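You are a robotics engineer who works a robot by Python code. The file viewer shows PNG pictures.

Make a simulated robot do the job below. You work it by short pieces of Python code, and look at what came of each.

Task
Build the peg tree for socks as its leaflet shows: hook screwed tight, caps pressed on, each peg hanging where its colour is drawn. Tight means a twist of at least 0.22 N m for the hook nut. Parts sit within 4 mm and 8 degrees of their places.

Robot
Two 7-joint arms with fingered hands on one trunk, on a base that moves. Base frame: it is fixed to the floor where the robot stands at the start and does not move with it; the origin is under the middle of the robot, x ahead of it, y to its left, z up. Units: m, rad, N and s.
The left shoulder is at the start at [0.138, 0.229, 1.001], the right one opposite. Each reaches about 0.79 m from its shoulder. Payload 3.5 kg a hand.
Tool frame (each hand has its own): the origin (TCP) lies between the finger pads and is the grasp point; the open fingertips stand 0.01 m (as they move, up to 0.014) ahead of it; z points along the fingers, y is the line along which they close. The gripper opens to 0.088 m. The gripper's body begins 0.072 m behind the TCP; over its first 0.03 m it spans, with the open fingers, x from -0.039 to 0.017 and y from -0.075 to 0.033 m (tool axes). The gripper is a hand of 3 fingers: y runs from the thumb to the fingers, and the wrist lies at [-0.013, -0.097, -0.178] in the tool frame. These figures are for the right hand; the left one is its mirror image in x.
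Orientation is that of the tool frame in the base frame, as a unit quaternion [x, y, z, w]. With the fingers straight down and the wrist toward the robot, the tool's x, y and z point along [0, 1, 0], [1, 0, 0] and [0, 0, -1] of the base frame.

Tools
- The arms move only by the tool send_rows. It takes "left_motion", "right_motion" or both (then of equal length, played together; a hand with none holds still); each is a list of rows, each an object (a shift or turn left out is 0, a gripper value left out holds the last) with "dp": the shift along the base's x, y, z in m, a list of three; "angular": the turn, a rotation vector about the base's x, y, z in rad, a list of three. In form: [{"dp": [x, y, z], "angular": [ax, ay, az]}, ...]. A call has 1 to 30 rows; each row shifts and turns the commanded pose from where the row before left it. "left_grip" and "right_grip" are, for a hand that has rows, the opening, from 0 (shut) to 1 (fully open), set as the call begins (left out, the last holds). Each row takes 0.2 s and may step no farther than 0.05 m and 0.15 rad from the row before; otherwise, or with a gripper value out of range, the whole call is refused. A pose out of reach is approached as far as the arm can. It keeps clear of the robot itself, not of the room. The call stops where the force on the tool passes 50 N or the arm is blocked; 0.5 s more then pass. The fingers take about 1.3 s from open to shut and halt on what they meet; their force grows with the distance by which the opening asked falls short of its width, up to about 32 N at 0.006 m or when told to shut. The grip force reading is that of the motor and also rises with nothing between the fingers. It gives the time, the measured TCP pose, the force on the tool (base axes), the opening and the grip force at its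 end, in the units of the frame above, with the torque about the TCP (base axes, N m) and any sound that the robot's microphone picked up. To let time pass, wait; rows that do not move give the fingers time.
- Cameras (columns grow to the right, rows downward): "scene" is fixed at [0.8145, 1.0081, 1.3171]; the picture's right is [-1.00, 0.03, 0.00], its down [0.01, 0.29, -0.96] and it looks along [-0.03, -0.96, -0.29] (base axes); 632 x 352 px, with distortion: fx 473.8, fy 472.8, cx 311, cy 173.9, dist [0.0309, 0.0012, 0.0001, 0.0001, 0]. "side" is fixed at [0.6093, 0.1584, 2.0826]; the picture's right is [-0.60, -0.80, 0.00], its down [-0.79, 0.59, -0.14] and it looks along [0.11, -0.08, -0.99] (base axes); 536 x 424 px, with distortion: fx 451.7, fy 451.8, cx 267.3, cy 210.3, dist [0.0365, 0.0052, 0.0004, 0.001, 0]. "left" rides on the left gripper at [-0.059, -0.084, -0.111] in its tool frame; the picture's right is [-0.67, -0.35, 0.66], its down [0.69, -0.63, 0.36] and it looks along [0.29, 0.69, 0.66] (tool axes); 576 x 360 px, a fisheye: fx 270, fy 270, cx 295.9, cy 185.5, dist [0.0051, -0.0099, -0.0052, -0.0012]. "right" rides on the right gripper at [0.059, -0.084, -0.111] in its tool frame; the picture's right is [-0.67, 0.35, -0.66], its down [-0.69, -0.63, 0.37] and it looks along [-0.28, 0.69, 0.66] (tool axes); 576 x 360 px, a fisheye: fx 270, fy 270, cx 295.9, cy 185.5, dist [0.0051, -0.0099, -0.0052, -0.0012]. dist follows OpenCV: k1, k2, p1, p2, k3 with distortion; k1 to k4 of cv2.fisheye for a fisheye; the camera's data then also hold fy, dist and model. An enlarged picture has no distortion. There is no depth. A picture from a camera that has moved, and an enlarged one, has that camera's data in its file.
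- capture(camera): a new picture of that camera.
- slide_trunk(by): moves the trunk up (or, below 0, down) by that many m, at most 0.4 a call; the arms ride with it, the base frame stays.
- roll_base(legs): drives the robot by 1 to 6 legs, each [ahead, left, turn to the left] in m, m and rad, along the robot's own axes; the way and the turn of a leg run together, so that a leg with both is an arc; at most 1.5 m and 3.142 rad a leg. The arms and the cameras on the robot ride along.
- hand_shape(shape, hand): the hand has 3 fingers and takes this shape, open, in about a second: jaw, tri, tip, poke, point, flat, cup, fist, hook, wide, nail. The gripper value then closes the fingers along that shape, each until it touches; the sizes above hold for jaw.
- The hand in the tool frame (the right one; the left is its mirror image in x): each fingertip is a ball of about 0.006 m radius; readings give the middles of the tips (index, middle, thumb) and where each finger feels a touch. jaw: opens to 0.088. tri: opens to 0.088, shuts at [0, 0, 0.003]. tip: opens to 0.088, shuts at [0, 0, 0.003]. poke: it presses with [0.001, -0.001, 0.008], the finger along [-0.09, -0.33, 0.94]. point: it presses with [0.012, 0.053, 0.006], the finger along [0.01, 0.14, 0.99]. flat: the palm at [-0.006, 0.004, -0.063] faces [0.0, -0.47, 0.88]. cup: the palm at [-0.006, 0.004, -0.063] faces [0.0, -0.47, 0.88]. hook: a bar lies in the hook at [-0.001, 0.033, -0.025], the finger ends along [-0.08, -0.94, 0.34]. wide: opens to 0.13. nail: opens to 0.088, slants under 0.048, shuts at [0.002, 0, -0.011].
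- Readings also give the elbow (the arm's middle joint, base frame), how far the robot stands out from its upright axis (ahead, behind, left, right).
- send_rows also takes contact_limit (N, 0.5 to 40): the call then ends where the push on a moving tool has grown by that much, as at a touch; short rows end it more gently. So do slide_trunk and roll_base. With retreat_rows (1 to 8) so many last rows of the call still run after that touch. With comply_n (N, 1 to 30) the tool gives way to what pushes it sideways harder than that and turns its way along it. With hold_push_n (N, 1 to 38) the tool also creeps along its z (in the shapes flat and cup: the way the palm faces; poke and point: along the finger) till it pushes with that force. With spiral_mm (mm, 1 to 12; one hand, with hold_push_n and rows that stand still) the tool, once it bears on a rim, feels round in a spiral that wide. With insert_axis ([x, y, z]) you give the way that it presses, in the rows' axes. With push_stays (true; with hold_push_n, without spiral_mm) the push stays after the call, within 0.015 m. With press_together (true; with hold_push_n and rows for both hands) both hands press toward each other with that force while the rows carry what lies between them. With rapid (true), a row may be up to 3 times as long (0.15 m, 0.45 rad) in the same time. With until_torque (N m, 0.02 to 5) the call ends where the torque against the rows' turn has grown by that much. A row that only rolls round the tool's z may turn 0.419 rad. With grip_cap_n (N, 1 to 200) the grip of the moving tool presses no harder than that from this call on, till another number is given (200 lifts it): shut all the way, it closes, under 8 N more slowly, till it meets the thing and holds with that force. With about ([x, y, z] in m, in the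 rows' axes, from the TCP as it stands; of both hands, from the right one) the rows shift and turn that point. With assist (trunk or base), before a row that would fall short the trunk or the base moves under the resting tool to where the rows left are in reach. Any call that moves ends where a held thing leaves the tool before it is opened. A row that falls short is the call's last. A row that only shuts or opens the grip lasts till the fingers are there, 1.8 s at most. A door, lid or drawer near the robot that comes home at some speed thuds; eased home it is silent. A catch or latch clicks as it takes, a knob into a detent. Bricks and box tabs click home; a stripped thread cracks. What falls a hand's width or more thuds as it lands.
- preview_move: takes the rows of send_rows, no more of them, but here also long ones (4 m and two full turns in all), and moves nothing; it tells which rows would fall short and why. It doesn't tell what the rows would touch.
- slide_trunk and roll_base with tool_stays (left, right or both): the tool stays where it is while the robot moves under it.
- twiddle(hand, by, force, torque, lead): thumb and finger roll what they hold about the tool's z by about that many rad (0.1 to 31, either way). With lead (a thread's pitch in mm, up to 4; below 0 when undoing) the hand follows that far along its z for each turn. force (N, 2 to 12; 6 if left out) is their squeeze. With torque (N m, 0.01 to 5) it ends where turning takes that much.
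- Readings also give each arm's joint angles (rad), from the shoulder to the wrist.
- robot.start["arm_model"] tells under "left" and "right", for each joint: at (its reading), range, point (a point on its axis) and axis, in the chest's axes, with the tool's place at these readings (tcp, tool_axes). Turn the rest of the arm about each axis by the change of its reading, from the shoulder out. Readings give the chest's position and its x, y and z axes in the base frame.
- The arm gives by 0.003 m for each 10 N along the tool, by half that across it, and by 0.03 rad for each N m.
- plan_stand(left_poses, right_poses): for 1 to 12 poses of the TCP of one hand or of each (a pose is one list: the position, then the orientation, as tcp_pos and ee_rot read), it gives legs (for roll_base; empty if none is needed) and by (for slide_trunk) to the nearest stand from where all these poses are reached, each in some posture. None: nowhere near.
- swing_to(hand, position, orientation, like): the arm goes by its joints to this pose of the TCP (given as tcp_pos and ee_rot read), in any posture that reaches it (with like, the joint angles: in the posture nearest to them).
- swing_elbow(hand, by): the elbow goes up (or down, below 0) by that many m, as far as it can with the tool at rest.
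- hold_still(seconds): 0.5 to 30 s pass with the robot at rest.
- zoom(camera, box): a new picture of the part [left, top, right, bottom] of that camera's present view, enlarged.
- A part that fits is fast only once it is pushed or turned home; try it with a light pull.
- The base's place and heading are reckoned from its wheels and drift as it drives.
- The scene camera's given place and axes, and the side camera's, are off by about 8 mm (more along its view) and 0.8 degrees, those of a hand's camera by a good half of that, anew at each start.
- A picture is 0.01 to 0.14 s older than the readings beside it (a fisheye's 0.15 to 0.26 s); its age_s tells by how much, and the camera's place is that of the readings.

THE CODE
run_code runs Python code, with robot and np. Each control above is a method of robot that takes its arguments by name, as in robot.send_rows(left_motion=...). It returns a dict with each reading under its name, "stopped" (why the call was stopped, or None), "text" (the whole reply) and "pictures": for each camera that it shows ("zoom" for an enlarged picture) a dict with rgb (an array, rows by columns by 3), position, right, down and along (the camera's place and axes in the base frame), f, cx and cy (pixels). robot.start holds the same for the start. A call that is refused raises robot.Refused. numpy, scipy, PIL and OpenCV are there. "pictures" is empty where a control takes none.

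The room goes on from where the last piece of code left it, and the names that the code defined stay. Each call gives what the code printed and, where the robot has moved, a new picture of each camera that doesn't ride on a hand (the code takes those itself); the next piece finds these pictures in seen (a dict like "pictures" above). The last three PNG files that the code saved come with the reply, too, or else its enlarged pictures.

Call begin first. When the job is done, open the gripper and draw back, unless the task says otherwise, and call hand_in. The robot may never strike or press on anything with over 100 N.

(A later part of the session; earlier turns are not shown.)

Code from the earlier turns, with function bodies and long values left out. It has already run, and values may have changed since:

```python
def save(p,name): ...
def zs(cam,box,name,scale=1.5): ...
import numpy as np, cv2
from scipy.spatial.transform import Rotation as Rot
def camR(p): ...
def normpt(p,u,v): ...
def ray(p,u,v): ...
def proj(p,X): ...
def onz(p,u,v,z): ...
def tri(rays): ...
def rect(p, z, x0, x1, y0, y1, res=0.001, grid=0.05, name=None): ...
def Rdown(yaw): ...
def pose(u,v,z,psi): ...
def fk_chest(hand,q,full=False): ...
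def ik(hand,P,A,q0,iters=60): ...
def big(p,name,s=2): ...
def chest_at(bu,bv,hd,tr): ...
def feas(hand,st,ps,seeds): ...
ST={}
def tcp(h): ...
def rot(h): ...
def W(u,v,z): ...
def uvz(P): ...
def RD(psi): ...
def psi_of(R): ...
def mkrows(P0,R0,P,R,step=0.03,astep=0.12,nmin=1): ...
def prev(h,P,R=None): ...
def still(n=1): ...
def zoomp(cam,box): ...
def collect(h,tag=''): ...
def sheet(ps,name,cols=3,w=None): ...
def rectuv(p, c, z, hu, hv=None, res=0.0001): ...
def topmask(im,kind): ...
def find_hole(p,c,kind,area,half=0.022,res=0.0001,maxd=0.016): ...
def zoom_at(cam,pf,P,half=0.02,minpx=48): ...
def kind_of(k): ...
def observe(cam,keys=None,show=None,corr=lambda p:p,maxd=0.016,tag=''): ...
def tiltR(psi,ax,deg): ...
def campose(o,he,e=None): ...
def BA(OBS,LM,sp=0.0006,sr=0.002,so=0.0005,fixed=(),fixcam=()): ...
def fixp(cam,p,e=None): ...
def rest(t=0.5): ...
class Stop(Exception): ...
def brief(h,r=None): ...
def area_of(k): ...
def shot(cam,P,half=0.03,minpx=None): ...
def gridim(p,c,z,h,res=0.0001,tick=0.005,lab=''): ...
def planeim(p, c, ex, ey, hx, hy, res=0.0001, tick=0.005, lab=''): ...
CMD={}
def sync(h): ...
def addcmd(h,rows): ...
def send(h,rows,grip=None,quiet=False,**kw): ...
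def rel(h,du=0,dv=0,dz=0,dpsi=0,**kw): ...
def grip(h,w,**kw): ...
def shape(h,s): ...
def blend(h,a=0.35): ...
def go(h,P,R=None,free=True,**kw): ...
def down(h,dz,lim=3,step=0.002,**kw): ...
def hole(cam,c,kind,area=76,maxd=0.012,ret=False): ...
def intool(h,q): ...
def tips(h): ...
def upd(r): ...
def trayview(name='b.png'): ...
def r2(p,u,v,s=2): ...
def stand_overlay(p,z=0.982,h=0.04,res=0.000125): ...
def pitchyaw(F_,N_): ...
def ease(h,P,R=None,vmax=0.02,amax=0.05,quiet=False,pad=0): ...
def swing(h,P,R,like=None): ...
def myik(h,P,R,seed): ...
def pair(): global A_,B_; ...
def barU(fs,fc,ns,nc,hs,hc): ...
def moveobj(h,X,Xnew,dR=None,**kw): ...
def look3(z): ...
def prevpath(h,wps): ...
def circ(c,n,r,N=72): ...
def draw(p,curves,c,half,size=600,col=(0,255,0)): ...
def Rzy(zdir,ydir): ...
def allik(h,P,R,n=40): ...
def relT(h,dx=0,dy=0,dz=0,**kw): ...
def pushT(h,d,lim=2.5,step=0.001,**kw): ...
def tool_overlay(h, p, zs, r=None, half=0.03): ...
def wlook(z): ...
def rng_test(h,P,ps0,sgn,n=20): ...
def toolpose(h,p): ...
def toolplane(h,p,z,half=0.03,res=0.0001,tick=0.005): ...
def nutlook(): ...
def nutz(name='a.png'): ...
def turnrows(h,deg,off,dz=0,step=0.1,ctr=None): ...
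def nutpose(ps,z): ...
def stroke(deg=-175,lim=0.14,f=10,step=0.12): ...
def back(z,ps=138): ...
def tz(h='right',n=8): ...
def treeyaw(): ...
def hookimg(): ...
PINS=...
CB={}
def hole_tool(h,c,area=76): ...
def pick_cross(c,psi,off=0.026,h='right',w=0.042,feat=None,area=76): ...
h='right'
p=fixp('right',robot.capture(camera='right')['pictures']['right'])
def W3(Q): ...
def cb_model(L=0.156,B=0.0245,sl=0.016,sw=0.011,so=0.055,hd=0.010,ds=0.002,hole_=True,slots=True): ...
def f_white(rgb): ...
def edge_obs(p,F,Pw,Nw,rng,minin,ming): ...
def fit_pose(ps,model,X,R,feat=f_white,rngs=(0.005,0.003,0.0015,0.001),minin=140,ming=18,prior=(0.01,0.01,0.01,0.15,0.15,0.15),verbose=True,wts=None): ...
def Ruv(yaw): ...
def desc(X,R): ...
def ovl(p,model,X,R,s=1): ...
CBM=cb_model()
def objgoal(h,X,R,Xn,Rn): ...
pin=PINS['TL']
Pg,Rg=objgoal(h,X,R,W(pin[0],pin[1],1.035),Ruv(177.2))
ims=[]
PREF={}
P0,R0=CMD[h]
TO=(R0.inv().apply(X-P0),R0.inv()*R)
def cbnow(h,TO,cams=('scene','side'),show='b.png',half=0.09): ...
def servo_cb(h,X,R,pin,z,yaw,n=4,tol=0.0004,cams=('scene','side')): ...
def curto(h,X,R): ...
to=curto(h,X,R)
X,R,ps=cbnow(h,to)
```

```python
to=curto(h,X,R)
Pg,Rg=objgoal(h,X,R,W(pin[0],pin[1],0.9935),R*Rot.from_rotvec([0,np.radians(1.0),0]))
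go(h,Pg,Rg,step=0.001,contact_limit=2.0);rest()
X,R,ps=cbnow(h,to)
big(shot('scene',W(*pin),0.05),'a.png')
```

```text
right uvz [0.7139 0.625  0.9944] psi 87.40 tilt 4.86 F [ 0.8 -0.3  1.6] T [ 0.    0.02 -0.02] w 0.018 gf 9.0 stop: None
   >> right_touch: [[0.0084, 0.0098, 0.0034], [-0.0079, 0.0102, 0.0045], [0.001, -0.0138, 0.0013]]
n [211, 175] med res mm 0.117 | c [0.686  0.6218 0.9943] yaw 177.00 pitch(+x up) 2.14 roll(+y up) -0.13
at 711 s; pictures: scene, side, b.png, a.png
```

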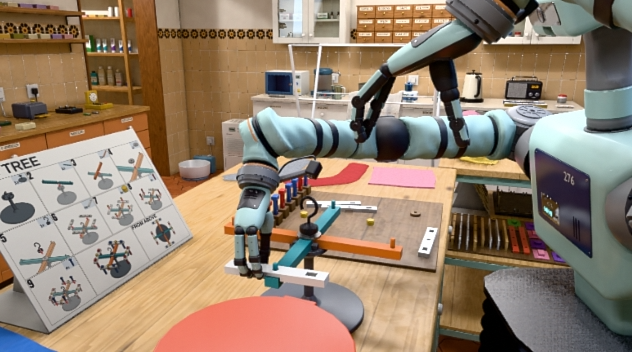

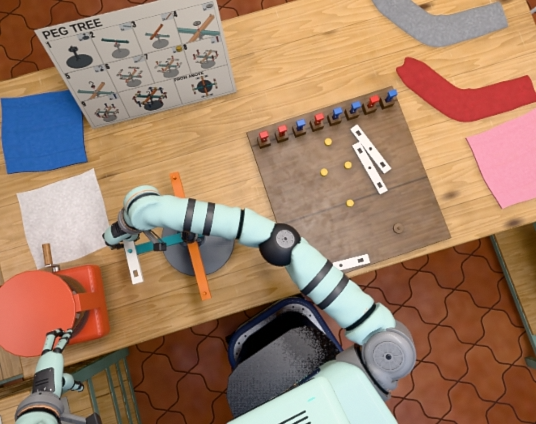

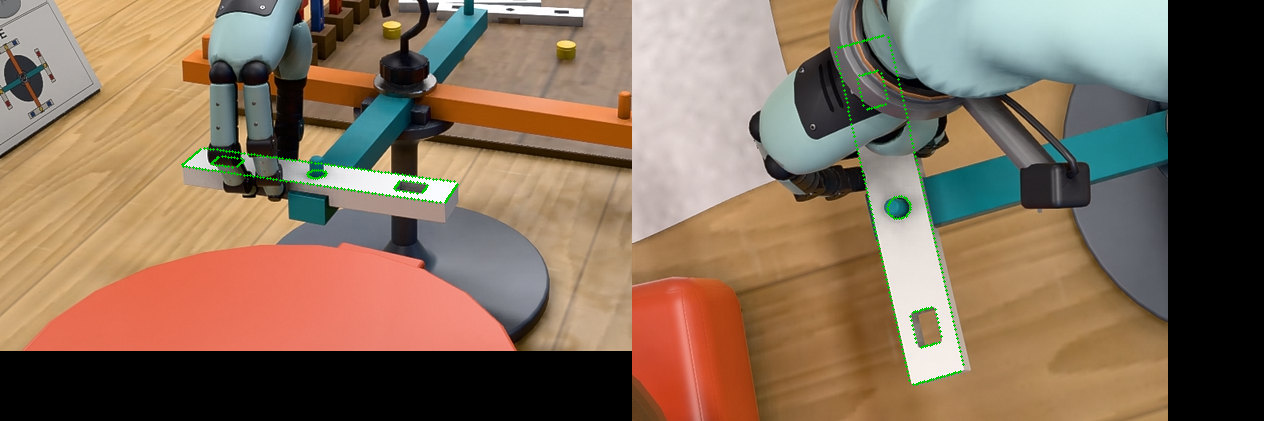

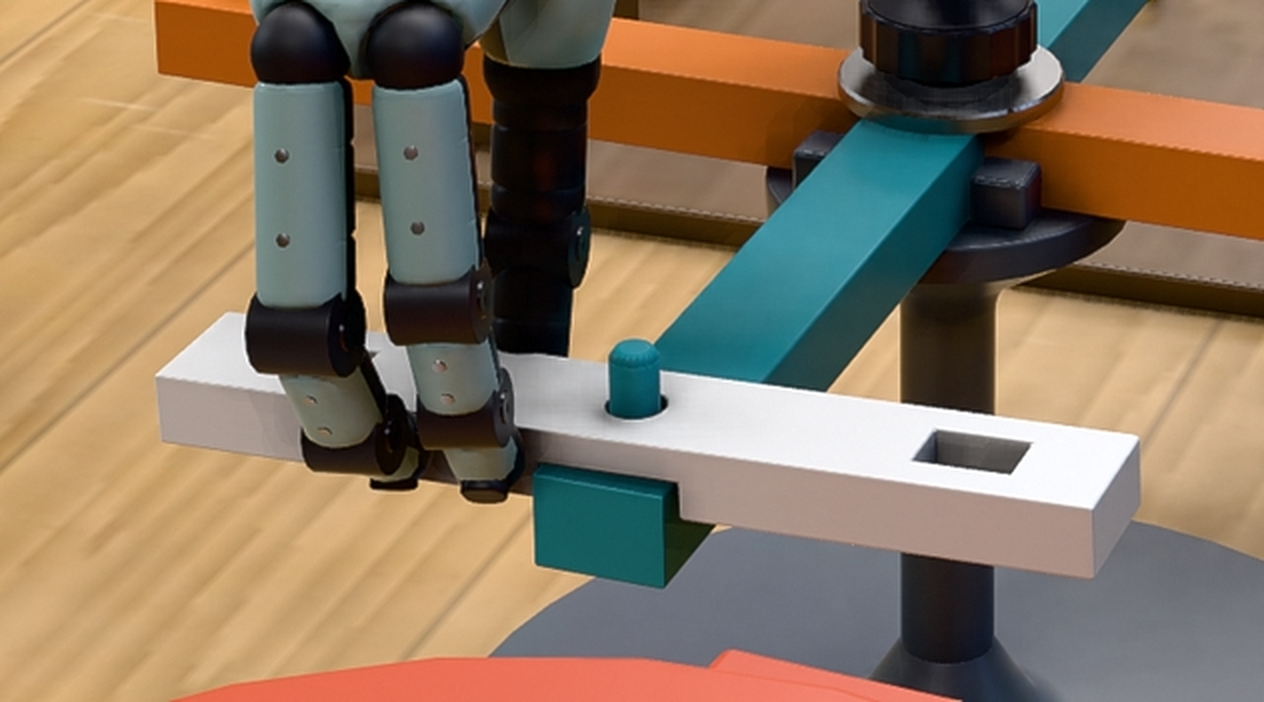

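```python
grip(h,0.042);rest()
rel(h,dz=0.03,step=0.006,quiet=True);rel(h,dz=0.08,quiet=True)
go(h,W(0.66,0.0,1.10),RD(99),quiet=True);rest();brief(h)
def cbfit(c,z,yaw,cams=('scene','side'),show='b.png'):
    Xg=W(c[0],c[1],z);ps=[shot(k,Xg,0.09) for k in cams]
    X,R=fit_pose(ps,CBM,Xg,Ruv(yaw));print(desc(X,R))
    if show: sheet([ovl(p,CBM,X,R) for p in ps],show,cols=2)
    return X,R
XTL=cbfit(pin,0.994,177.2)
big(shot('scene',W(*pin),0.09),'a.png')
p=fixp('right',robot.capture(camera='right')['pictures']['right']);big(p,'c.png')
```

```text
right uvz [0.7135 0.6249 0.9942] psi 87.52 tilt 4.75 F [0.5 0.6 0.5] T [ 0.02 -0.    0.01] w 0.041 gf 0.1 stop: None
   >> left_mean force: [0.0, -0.14, 0.09] | right_mean force: [0.35, -0.06, 0.28]
Traceback (most recent call last):
  File "code118", line 3, in <module>
    go(h,W(0.66,0.0,1.10),RD(99),quiet=True);rest();brief(h)
    ~~^^^^^^^^^^^^^^^^^^^^^^^^^^^^^^^^^^^^^^
Stop: right hand would fall short: row 15, 16, 17, 18 (row 15: joint 5 at its end (1 is at the shoulder); short by 0.033 m and 0.017 rad; another posture of the arm reaches the last pose; with assist the robot looks for a place from which the rows are in reach)
right fingertips at the last pose, as now bent (base frame): [[0.623, -0.179, 1.098], [0.637, -0.182, 1.098], [0.621, -0.235, 1.099]]
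at 716 s; pictures: scene, side
```

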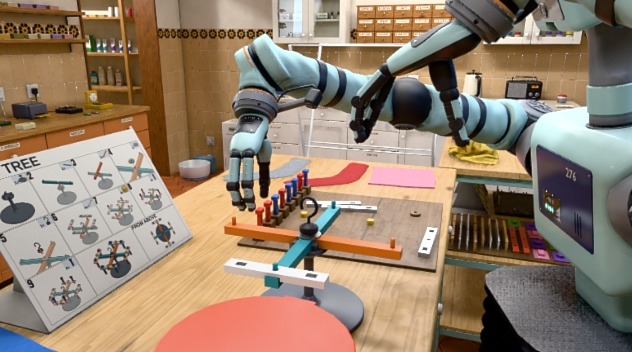

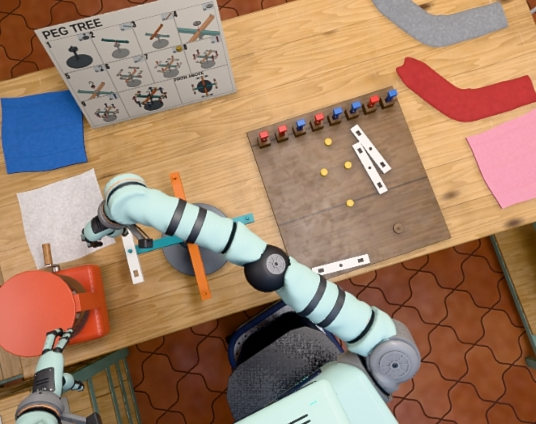

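```python
print(np.round(ST['right_joint angles'],2))
for j in robot.start['arm_model']['right']['joints'] if 'joints' in robot.start['arm_model']['right'] else []: print(j['range'])
for nm,P,ps_ in [('w2 near',W(0.66,-0.04,0.86),99),('w2 far',W(0.74,-0.027,0.86),99),('w2 dragged',W(0.69,0.0,0.86),90),('w1',W(0.79,-0.044,0.86),107),('w1 70',W(0.79,-0.044,0.86),-73)]:
    print(nm,str(prevpath(h,[(W(0.69,0.25,1.10),RD(87)),(W(0.69,0.13,0.98),RD(87)),(P+W(0,0,0.08),RD(ps_)),(P,RD(ps_))]))[:400])
```

```text
[ 2.02  0.11 -0.87  0.32  2.22 -1.63 -0.11]
w2 near every row is in reach
w2 far every row is in reach
w2 dragged every row is in reach
w1 right hand would fall short: row 4 (row 4: the arm is stretched; short by 0.051 m and 0.0 rad; the last pose is in reach with the trunk moved by -0.05 m; with assist the robot looks for a place from which the rows are in reach)
w1 70 every row is in reach
at 716 s; pictures: scene, side
```

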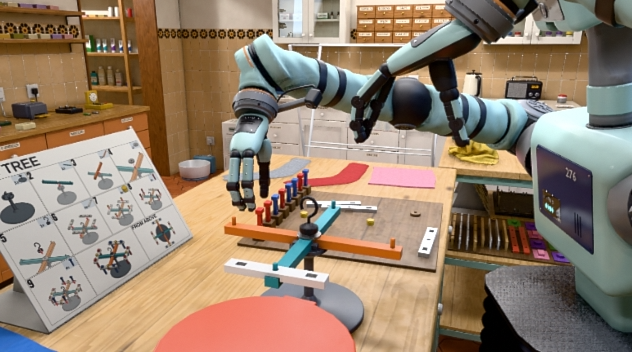

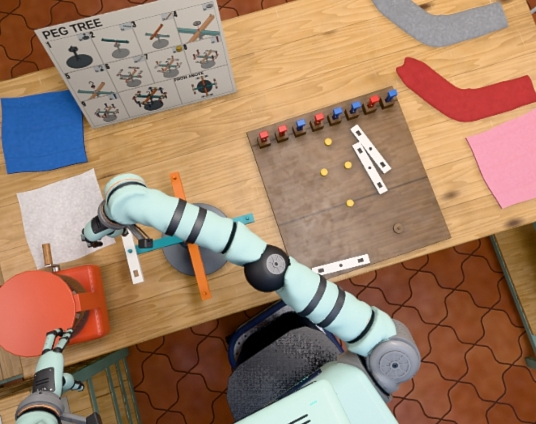

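```python
def cbflat(c,yaw,z=0.8612,cams=('side',)):
    Xg=W(c[0],c[1],z);ps=[shot(k,Xg,0.09) for k in cams]
    X,R=fit_pose(ps,CBM,Xg,Ruv(yaw),prior=(0.01,0.01,1e-5,1e-4,1e-4,0.15));print(desc(X,R));return X,R,ps[0]
print(CB)
F2=cbflat((0.7151,-0.031),9.2);F1=cbflat((0.765,-0.0517),17);F4=cbflat((0.4892,0.1359),85.55)
p=shot('side',W(0.72,0.0,0.86),0.16)
gridim(p,(0.72,0.0),0.8612,0.15,res=0.0003,tick=0.0099*0+0.03).save('a.png')
```

```text
{'w3': (array([0.6453, 0.1328, 0.8612]), np.float64(-0.25558542440418724)), 'w4': (array([0.4892, 0.1359, 0.8612]), np.float64(85.55051633013217)), 'w2': (array([ 0.7151, -0.031 ,  0.8612]), np.float64(9.164078917118182)), 'w1': (array([ 0.765 , -0.0517,  0.8612]), np.float64(17.011180326302917))}
n [290] med res mm 0.301 | c [ 0.7152 -0.0312  0.8612] yaw 9.19 pitch(+x up) -0.00 roll(+y up) 0.00
n [290] med res mm 0.299 | c [ 0.7649 -0.0516  0.8612] yaw 17.01 pitch(+x up) -0.00 roll(+y up) 0.00
n [265] med res mm 0.219 | c [0.489  0.1361 0.8612] yaw 85.61 pitch(+x up) 0.00 roll(+y up) -0.00
at 716 s; pictures: a.png
```

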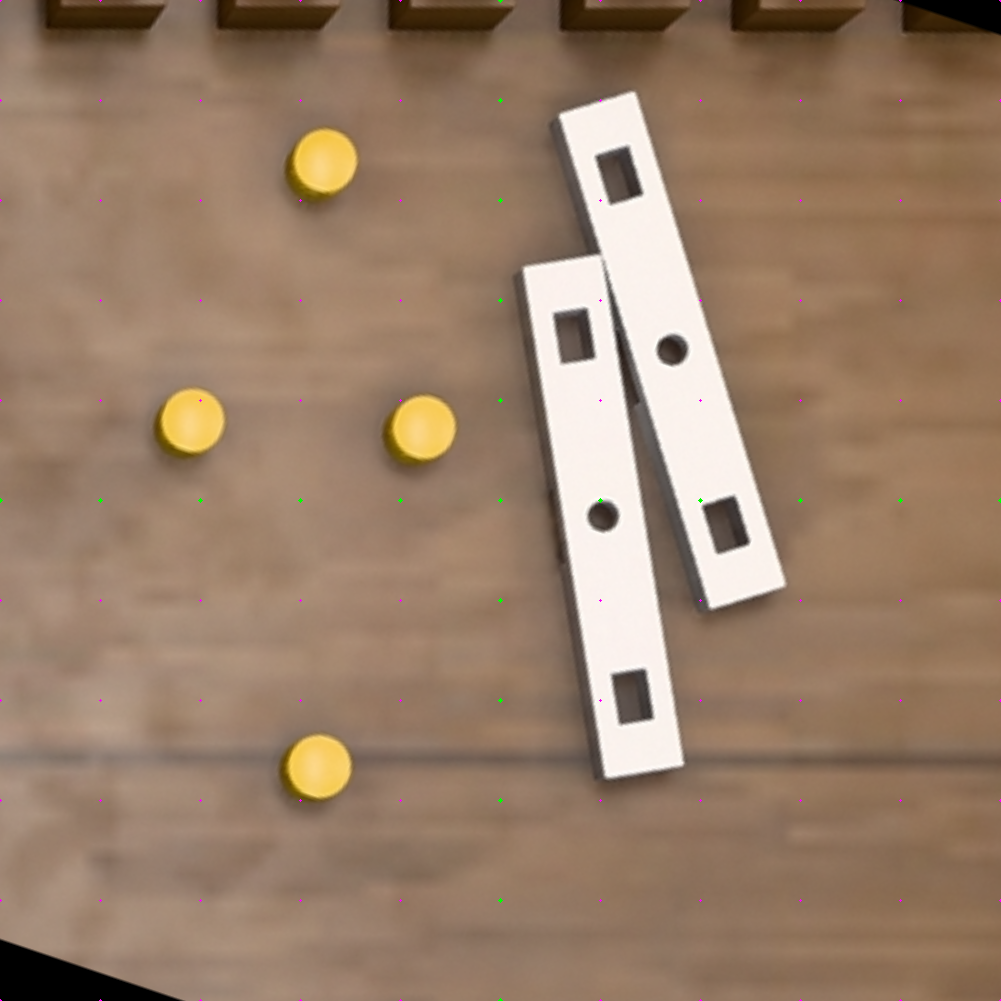

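```python
go(h,W(0.69,0.25,1.10),RD(87),quiet=True);go(h,W(0.69,0.13,0.98),RD(87),quiet=True)
XTL=cbfit(pin,0.994,177.2)
def cb_hand(h,X,R,half=0.05,z=None):
    # pose of a bar lying on the tray, from the hand camera
    P,Rt=tcp(h),rot(h);p=shot(h,0.5*(X+P*[1,1,0]+X*[0,0,1]),half)
    Xn,Rn=fit_pose([p],CBM,X,R,minin=110,ming=15,prior=(0.01,0.01,0.003,1e-3,1e-3,0.15))
    Pp,Rp=toolpose(h,p);t=Rp.inv().apply(Xn-Pp);ax=Rp.inv().apply(Rn.apply([1,0,0]));ax*=np.sign(ax[0])
    print('in tool',np.round(t,4),'axis deg %.2f'%np.degrees(np.arctan2(ax[1],ax[0])))
    return t,ax,Xn,Rn,p
def pick_cb(h,X,R,psi,off,w=0.042,cap=9):
    Rt=RD(psi);T=X*[1,1,0]-Rt.apply([off,0,0])
    go(h,T+W(0,0,0.95),Rt,grip=w/0.088,quiet=True);go(h,T+W(0,0,0.883),Rt,step=0.02,quiet=True);rest()
    t,ax,Xn,Rn,p=cb_hand(h,X,R);ovl(p,CBM,Xn,Rn).save('a.png')
    ey=t[1]-t[0]*ax[1]/ax[0]
    if np.hypot(t[0]-off,ey)>0.006: raise Stop('moved')
    relT(h,dx=t[0]-off,dy=ey,dz=0.008,quiet=True,step=0.005)
    r=down(h,uvz(CMD[h][0])[2]-0.857,2.0,0.001,quiet=True);rest();brief(h)
    if uvz(tcp(h))[2]>0.8625: raise Stop('early contact')
    rel(h,dz=0.0012,quiet=True,pad=2)
    t,ax,Xn,Rn,p=cb_hand(h,Xn,Rn);ovl(p,CBM,Xn,Rn).save('a.png');ey=t[1]-t[0]*ax[1]/ax[0]
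    if abs(ey)>0.005: raise Stop('off centre')
    if abs(ey+0.001)>0.001: relT(h,dy=ey+0.001,quiet=True,pad=2)
    send(h,still(1),grip=0,grip_cap_n=7,quiet=True);rest();send(h,still(2),grip=0,grip_cap_n=cap,quiet=True);tips(h)
    return Xn,Rn
X,R=pick_cb(h,F2[0],F2[1],99.2,-0.054)
trayview('c.png')
```

```text
Traceback (most recent call last):
  File "code121", line 2, in <module>
    XTL=cbfit(pin,0.994,177.2)
        ^^^^^
NameError: name 'cbfit' is not defined
at 721 s; pictures: scene, side
```

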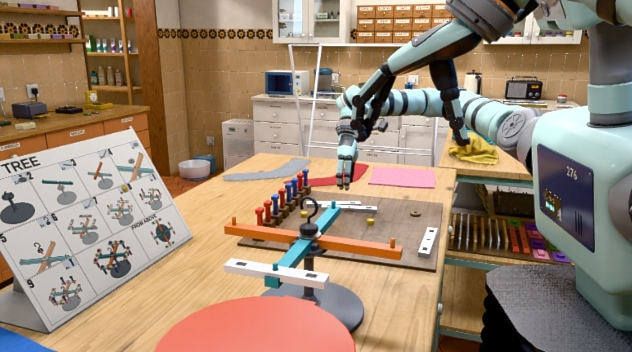

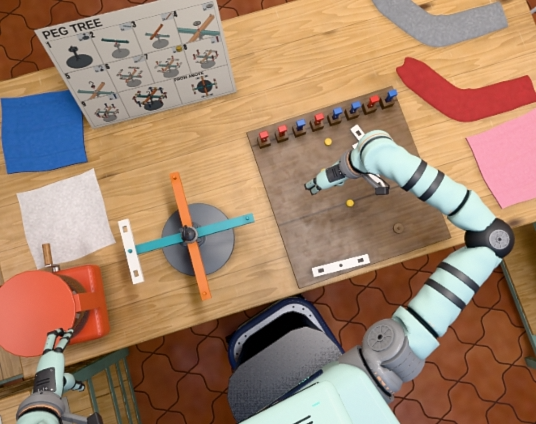

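```python
def cbfit(c,z,yaw,cams=('scene','side'),show='b.png'):
    Xg=W(c[0],c[1],z);ps=[shot(k,Xg,0.09) for k in cams]
    X,R=fit_pose(ps,CBM,Xg,Ruv(yaw));print(desc(X,R))
    if show: sheet([ovl(p,CBM,X,R) for p in ps],show,cols=2)
    return X,R
XTL=cbfit(pin,0.994,177.2)
def cb_hand(h,X,R,half=0.05,z=None):
    P,Rt=tcp(h),rot(h);p=shot(h,P*[1,1,0]+X*[0,0,1]+Rt.apply([0.02,0,0]),half)
    Xn,Rn=fit_pose([p],CBM,X,R,minin=110,ming=15,prior=(0.01,0.01,0.003,1e-3,1e-3,0.15))
    Pp,Rp=toolpose(h,p);t=Rp.inv().apply(Xn-Pp);ax=Rp.inv().apply(Rn.apply([1,0,0]));ax*=np.sign(ax[0])
    print('in tool',np.round(t,4),'axis deg %.2f'%np.degrees(np.arctan2(ax[1],ax[0])))
    return t,ax,Xn,Rn,p
def pick_cb(h,X,R,psi,off,w=0.042,cap=9):
    Rt=RD(psi);T=X*[1,1,0]-Rt.apply([off,0,0])
    go(h,T+W(0,0,0.95),Rt,grip=w/0.088,quiet=True);go(h,T+W(0,0,0.883),Rt,step=0.02,quiet=True);rest()
    t,ax,Xn,Rn,p=cb_hand(h,X,R);ovl(p,CBM,Xn,Rn).save('a.png')
    ey=t[1]-t[0]*ax[1]/ax[0]
    if np.hypot(t[0]-off,ey)>0.006: raise Stop('moved')
    relT(h,dx=t[0]-off,dy=ey,dz=0.008,quiet=True,step=0.005)
    r=down(h,uvz(CMD[h][0])[2]-0.857,2.0,0.001,quiet=True);rest();brief(h)
    if uvz(tcp(h))[2]>0.8625: raise Stop('early contact')
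    rel(h,dz=0.0012,quiet=True,pad=2)
    t,ax,Xn,Rn,p=cb_hand(h,Xn,Rn);ovl(p,CBM,Xn,Rn).save('a.png');ey=t[1]-t[0]*ax[1]/ax[0]
    if abs(ey)>0.005: raise Stop('off centre')
    if abs(ey+0.001)>0.001: relT(h,dy=ey+0.001,quiet=True,pad=2)
    send(h,still(1),grip=0,grip_cap_n=7,quiet=True);rest();send(h,still(2),grip=0,grip_cap_n=cap,quiet=True);tips(h)
    return Xn,Rn
X,R=pick_cb(h,F2[0],F2[1],99.2,-0.054)
trayview('c.png')
```

```text
n [280, 286] med res mm 0.157 | c [0.6859 0.622  0.9941] yaw 177.46 pitch(+x up) 0.25 roll(+y up) -0.24
n [121] med res mm 0.021 | in tool [-0.0544 -0.0004  0.0256] axis deg 0.26
right uvz [ 0.6636 -0.0388  0.8591] psi 99.24 tilt 0.26 F [0.2 0.5 0.3] T [ 0.02 -0.05  0.01] w 0.0417 gf 0.1 stop: None
n [119] med res mm 0.016 | in tool [-0.0527 -0.0007  0.0025] axis deg 0.79
   tips [[0.0064, 0.0133, 0.0038], [-0.0085, 0.0139, 0.0029], [-0.0001, -0.0189, 0.0028]] touch [[0.0075, 0.0097, 0.0045], [-0.008, 0.0095, 0.0039], [0.0002, -0.014, 0.003]] w 0.0159 gf 9.0
at 734 s; pictures: scene, side, b.png, a.png, c.png
```

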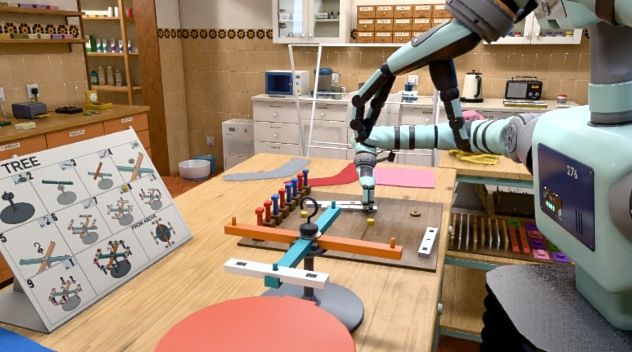

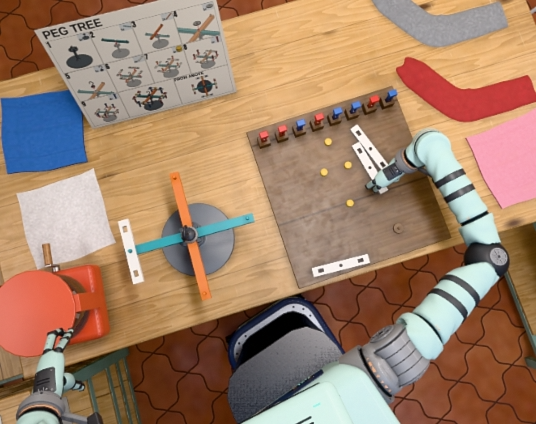

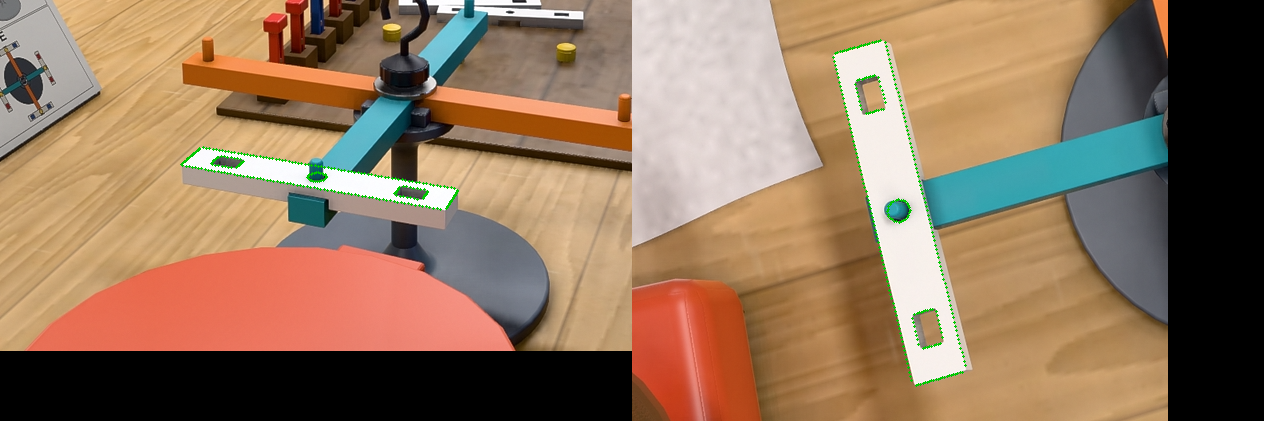

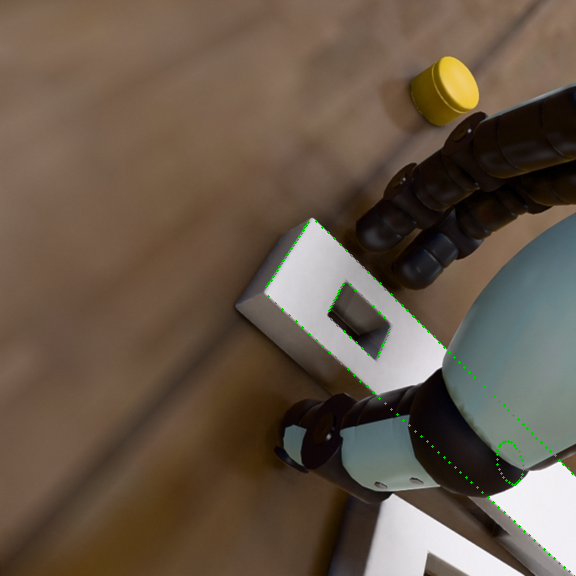

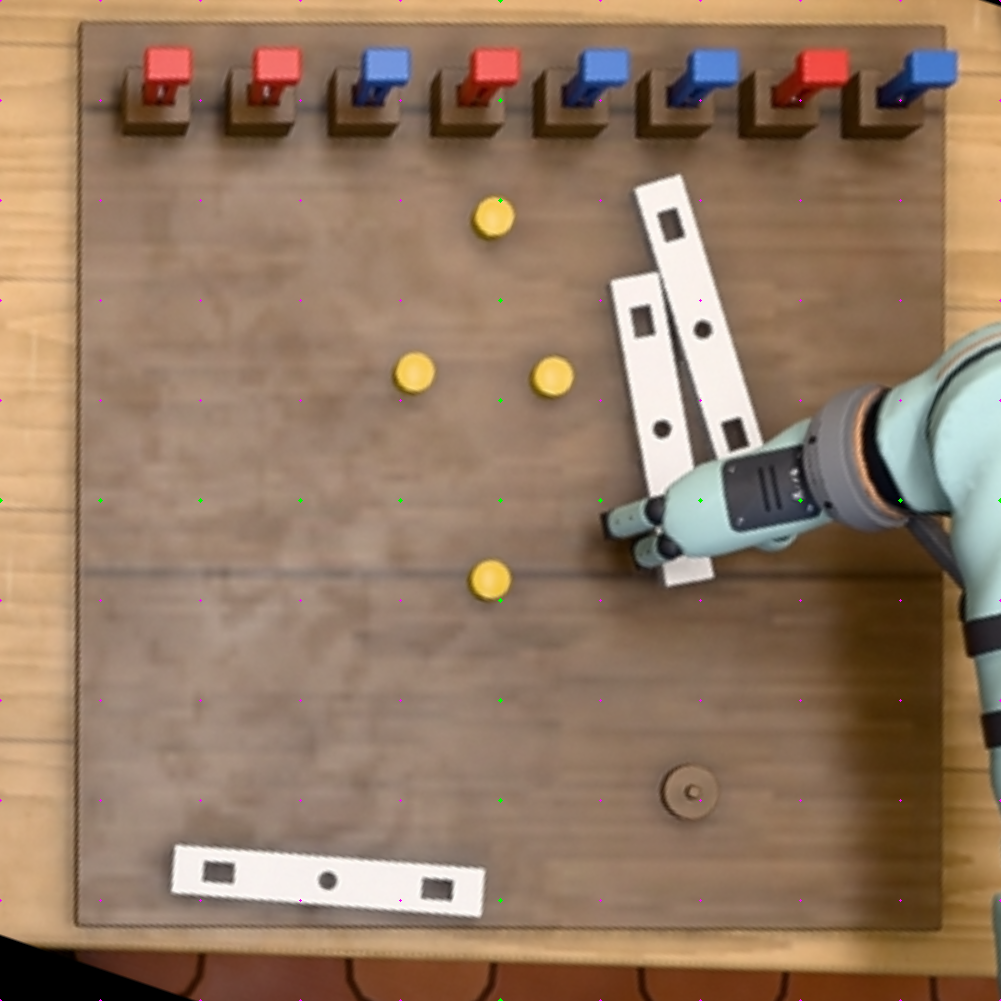

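```python
X,R=F2[0],F2[1]
g1=objgoal(h,X,R,X-R.apply([0.05,0,0])+W(0,0.002,0.002),R)
g2=objgoal(h,X,R,W(0.637,-0.013,0.8632),Ruv(4))
print(prevpath(h,[g1,g2]))
rel(h,dz=0.002,quiet=True)
ease(h,*g1,vmax=0.006);ease(h,*g2,vmax=0.005);rest()
down(h,0.002,2.0,0.001,quiet=True)
grip(h,0.042);rel(h,dz=0.03,step=0.008,quiet=True);rel(h,dz=0.05,quiet=True);rest()
trayview('c.png')
```

```text
every row is in reach
right uvz [ 0.6138 -0.044   0.8623] psi 99.24 tilt 0.26 F [-0.4  0.3  0.6] T [-0.03  0.   -0.02] w 0.0159 gf 9.0 stop: None
   >> right_touch: [[0.0076, 0.0089, 0.0036], [-0.0081, 0.0089, 0.0029], [0.0, -0.0146, 0.0026]]
right uvz [ 0.5841 -0.0136  0.8626] psi 94.05 tilt 0.26 F [-0.2 -0.1 -0.7] T [-0.02  0.03  0.02] w 0.0159 gf 9.0 stop: None
   >> right_touch: [[0.0077, 0.0084, 0.0038], [-0.0074, 0.0085, 0.0029], [0.0001, -0.0157, 0.0035]]
right uvz [ 0.5843 -0.0166  0.86  ] psi 94.05 tilt 0.26 F [-0.8  0.1  0.4] T [0.02 0.02 0.03] w 0.0406 gf 0.0 stop: None
   >> left_mean force: [-0.04, -0.03, -0.07] | right_mean force: [-0.04, 0.43, -0.18]
at 746 s; pictures: scene, side, c.png
```

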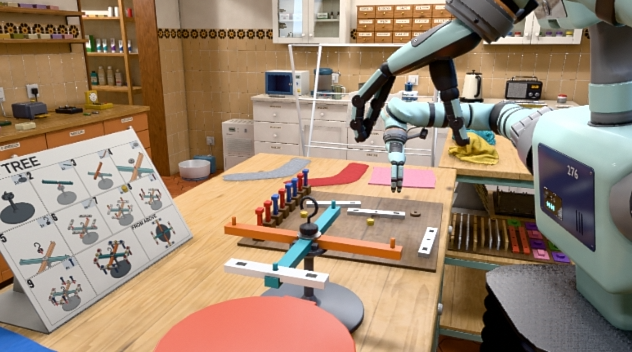

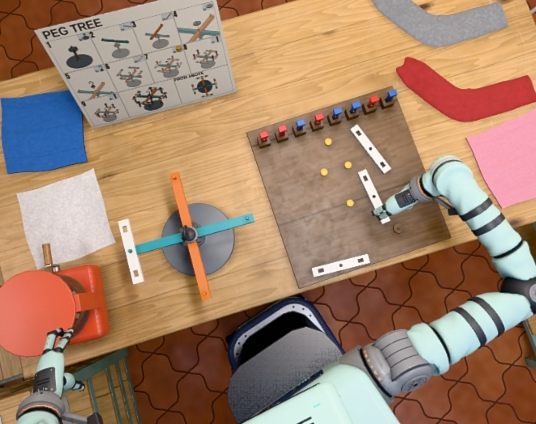

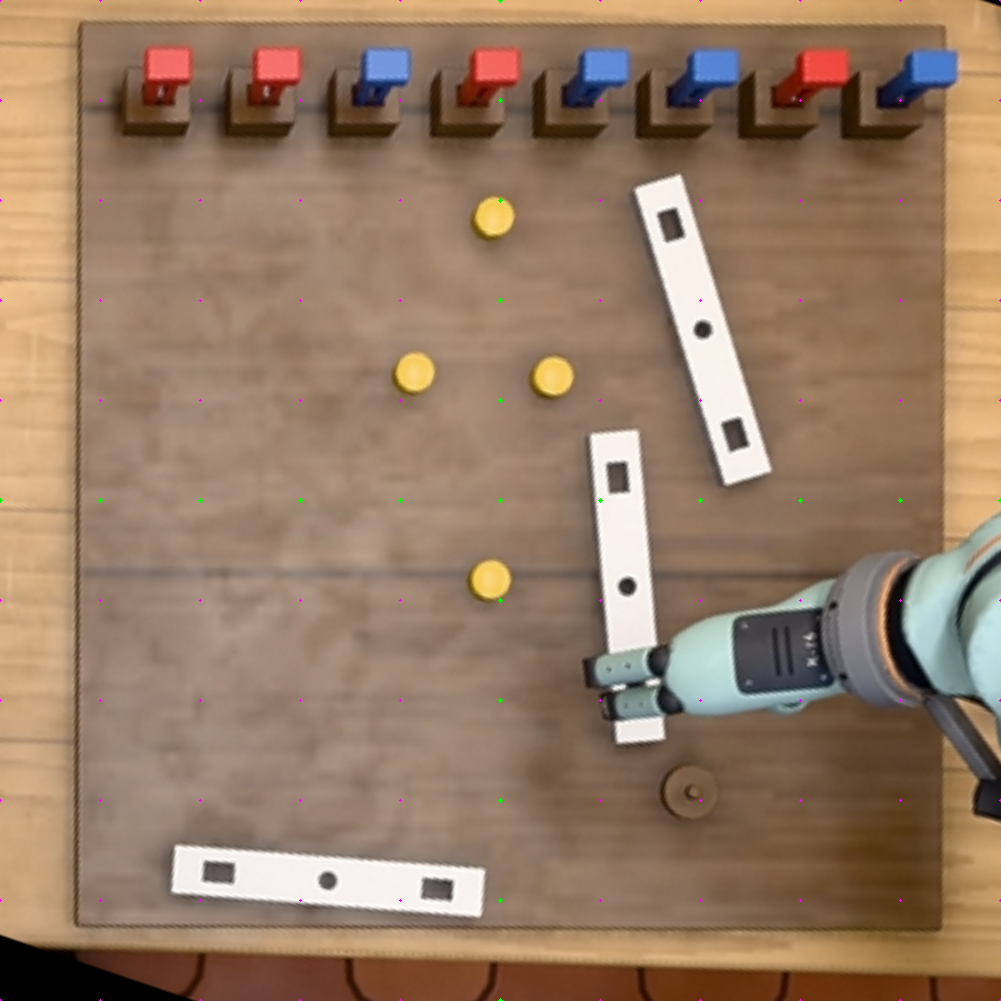

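```python
F2=cbflat((0.637,-0.0135),4.5)
yaw=np.degrees(np.arctan2(*uvz(F2[1].apply([1,0,0]))[1::-1]))
X,R=pick_cb(h,F2[0],F2[1],90+yaw,0.026)
X,R=F2[0],F2[1]
to=curto(h,X,R)
P,Rt=CMD[h];ease(h,P+W(0,0,0.03),Rt,vmax=0.008,quiet=True);rest();tips(h)
X,R,ps=cbnow(h,(to[0],to[1]*Rot.from_rotvec([0,-0.04,0])))
```

```text
n [230] med res mm 0.206 | c [ 0.6362 -0.0141  0.8612] yaw 5.01 pitch(+x up) -0.00 roll(+y up) 0.00
n [188] med res mm 0.010 | in tool [ 0.0257 -0.      0.0253] axis deg -0.04
right uvz [ 0.6612 -0.0116  0.8589] psi 94.75 tilt 0.36 F [0.2 0.3 1.8] T [ 0.    0.   -0.02] w 0.0422 gf 0.0 stop: None
n [175] med res mm 0.076 | in tool [0.0264 0.0004 0.0016] axis deg -0.01
   tips [[0.0066, 0.0126, 0.0034], [-0.006, 0.0127, 0.004], [0.0002, -0.0186, 0.0016]] touch [[0.0071, 0.0096, 0.0028], [-0.0068, 0.0087, 0.0042], [-0.0001, -0.0148, 0.0028]] w 0.0185 gf 8.5
   tips [[0.0082, 0.0127, 0.0026], [-0.006, 0.0127, 0.004], [0.0002, -0.0186, 0.0016]] touch [[0.0082, 0.0095, 0.0031], [-0.0066, 0.0104, 0.004], [-0.0003, -0.0145, 0.0023]] w 0.0187 gf 8.6
n [254, 237] med res mm 0.210 | c [ 0.6365 -0.0151  0.8906] yaw 5.27 pitch(+x up) -0.28 roll(+y up) -0.62
at 760 s; pictures: scene, side, a.png, b.png
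```

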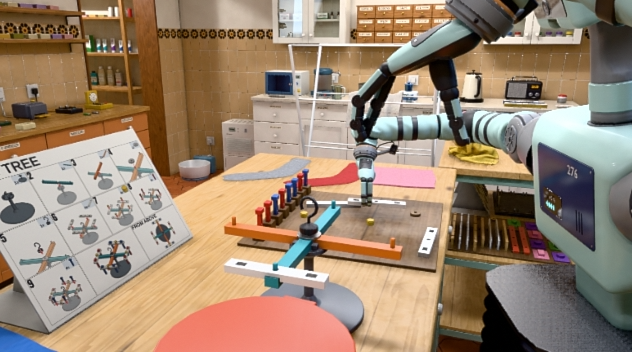

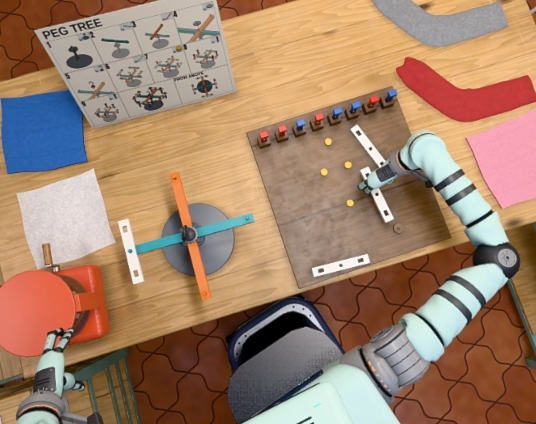

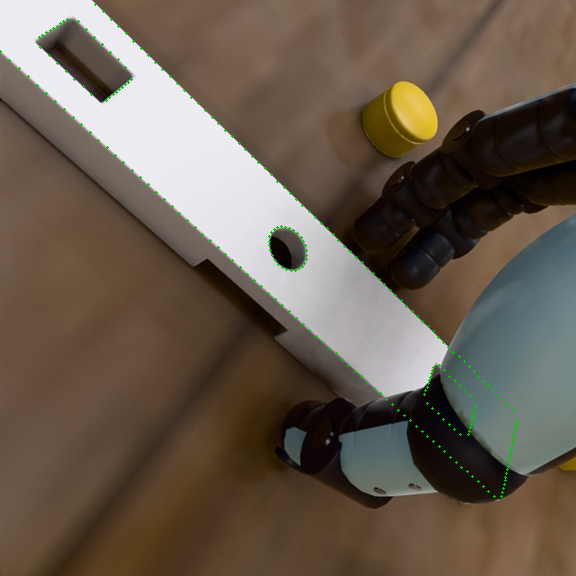

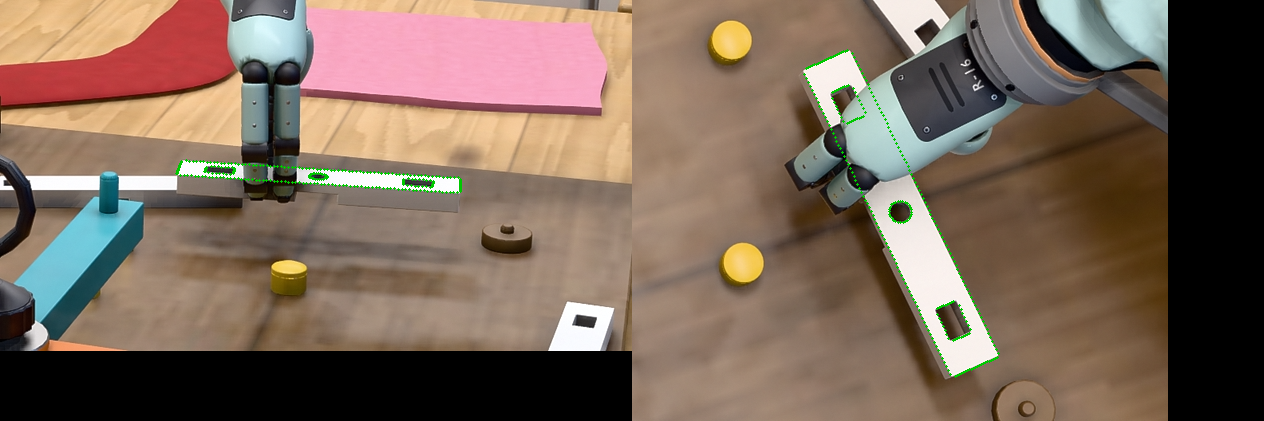

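```python
pin=PINS['TR'];to=curto(h,X,R)
Pg,Rg=objgoal(h,X,R,W(pin[0],pin[1],1.03),Ruv(-2.7))
wps=[(W(0.68,0.13,0.99),Rg),(Pg+W(0,-0.08,0.02),Rg),(Pg+W(0,0,0.02),Rg),(Pg,Rg)]
print(prevpath(h,wps+[(Pg-W(0,0,0.04),Rg)]))
for P,Rt in wps: ease(h,P,Rt,vmax=0.025,quiet=True)
rest();X,R,ps=cbnow(h,to)
X,R=servo_cb(h,X,R,pin,1.020,-2.7,n=1)
X,R=servo_cb(h,X,R,pin,1.0125,-2.7,n=3,tol=0.0005)
big(shot('scene',W(*pin),0.06),'a.png')
```

```text
every row is in reach
n [239, 212] med res mm 0.161 | c [0.671  0.3335 1.0294] yaw -3.45 pitch(+x up) 1.20 roll(+y up) -0.01
n [239, 209] med res mm 0.166 | c [0.6725 0.3337 1.0191] yaw -3.94 pitch(+x up) 1.27 roll(+y up) 0.07
n [246, 209] med res mm 0.169 | c [0.6718 0.3332 1.0132] yaw -2.63 pitch(+x up) -0.35 roll(+y up) -0.18
at 772 s; pictures: scene, side, b.png, a.png
```

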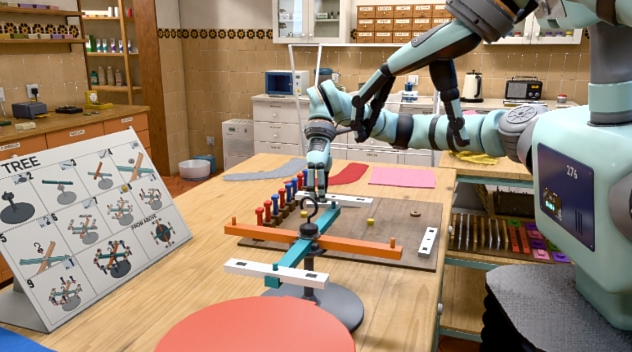

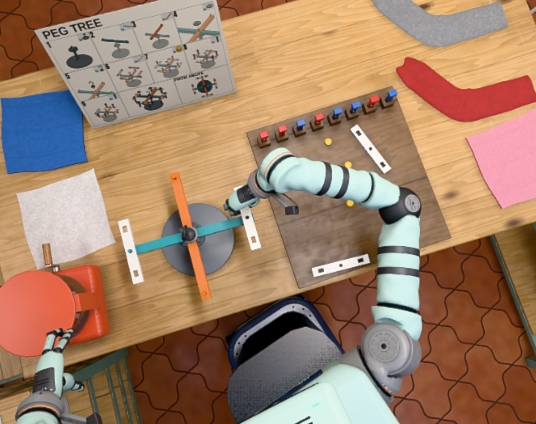

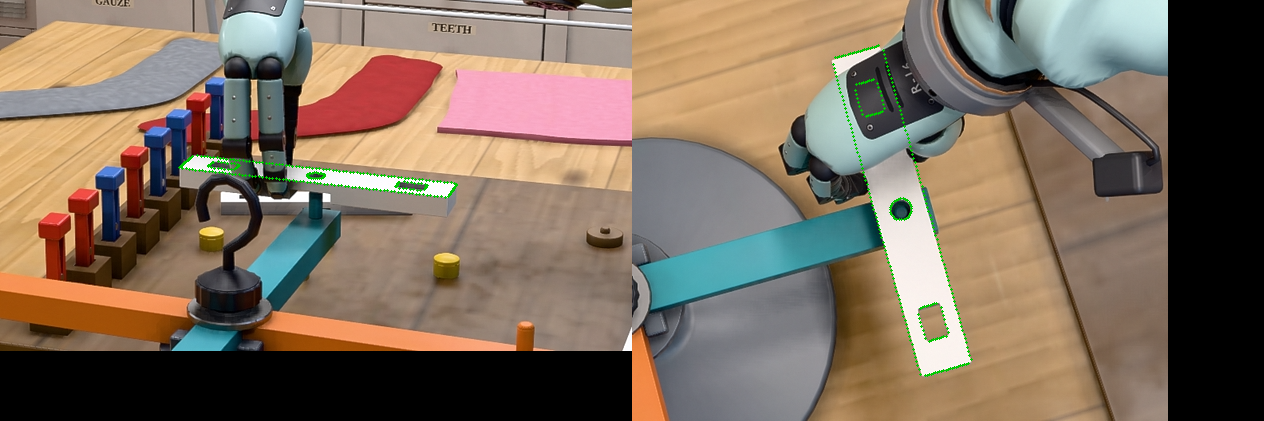

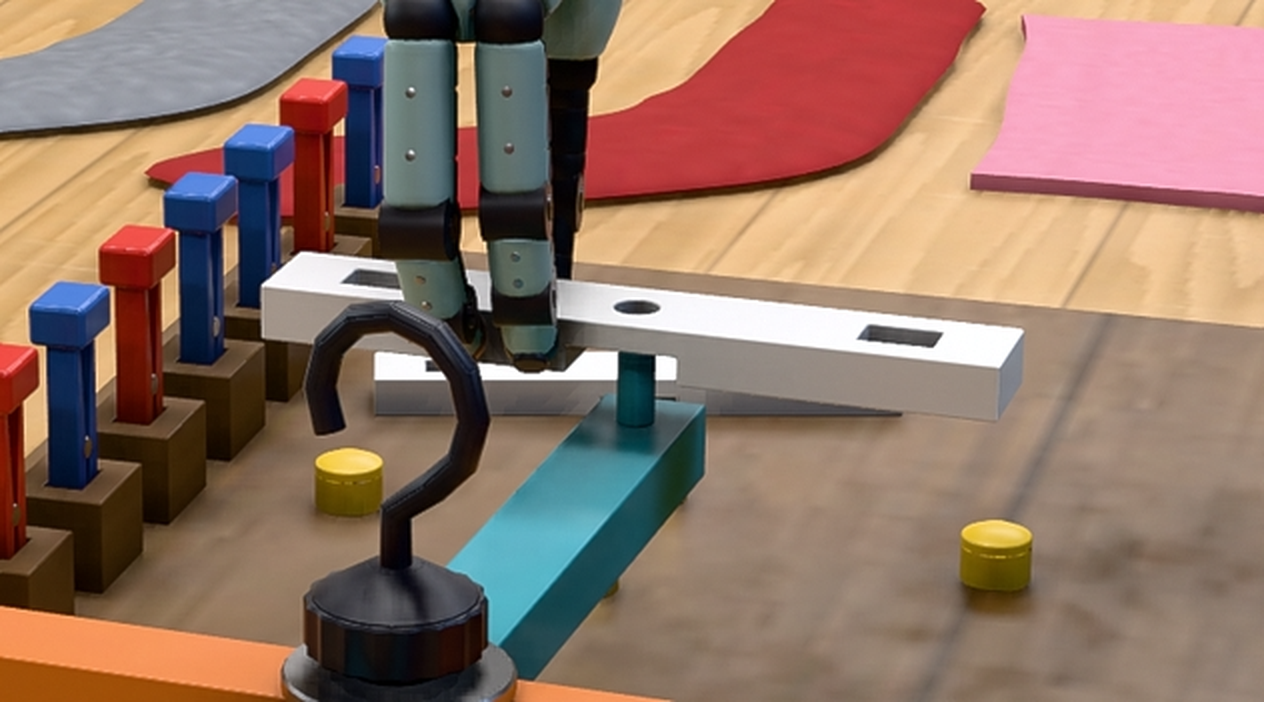

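```python
def lower_cb(h,X,R,pin,yaw,cams=('scene','side')):
    to=curto(h,X,R)
    r=down(h,uvz(X)[2]-1.0025,2.0,0.001,quiet=True);rest();print('stop',r['stopped'])
    X,R,ps=cbnow(h,to,cams)
    e=uvz(X)[:2]-pin[:2]
    if uvz(X)[2]>1.0055 or np.hypot(*e)>0.0015: raise Stop('not on the pin')
    to=curto(h,X,R)
    dR=(Ruv(yaw)*R.inv()).as_rotvec()*0.5
    Pg,Rg=objgoal(h,X,R,W(pin[0],pin[1],0.9935),Rot.from_rotvec(dR)*R)
    go(h,Pg,Rg,step=0.001,contact_limit=2.0);rest()
    X,R,ps=cbnow(h,to,cams);return X,R
X,R=lower_cb(h,X,R,pin,-2.7)
big(shot('scene',W(*pin),0.06),'a.png')
```

```text
stop None
n [204, 210] med res mm 0.186 | c [0.6716 0.3328 1.001 ] yaw -0.32 pitch(+x up) 0.22 roll(+y up) -1.10
right uvz [0.6986 0.3364 0.9927] psi 87.89 tilt 2.52 F [-0.7  1.  -0.4] T [ 0.   -0.01 -0.04] w 0.0183 gf 9.0 stop: None
   >> right_touch: [[0.0074, 0.0087, 0.0033], [-0.0069, 0.0094, 0.0024], [-0.0007, -0.0143, 0.0018]]
n [214, 208] med res mm 0.173 | c [0.6723 0.3338 0.9944] yaw -2.34 pitch(+x up) 0.02 roll(+y up) -0.25
at 778 s; pictures: scene, side, b.png, a.png
```

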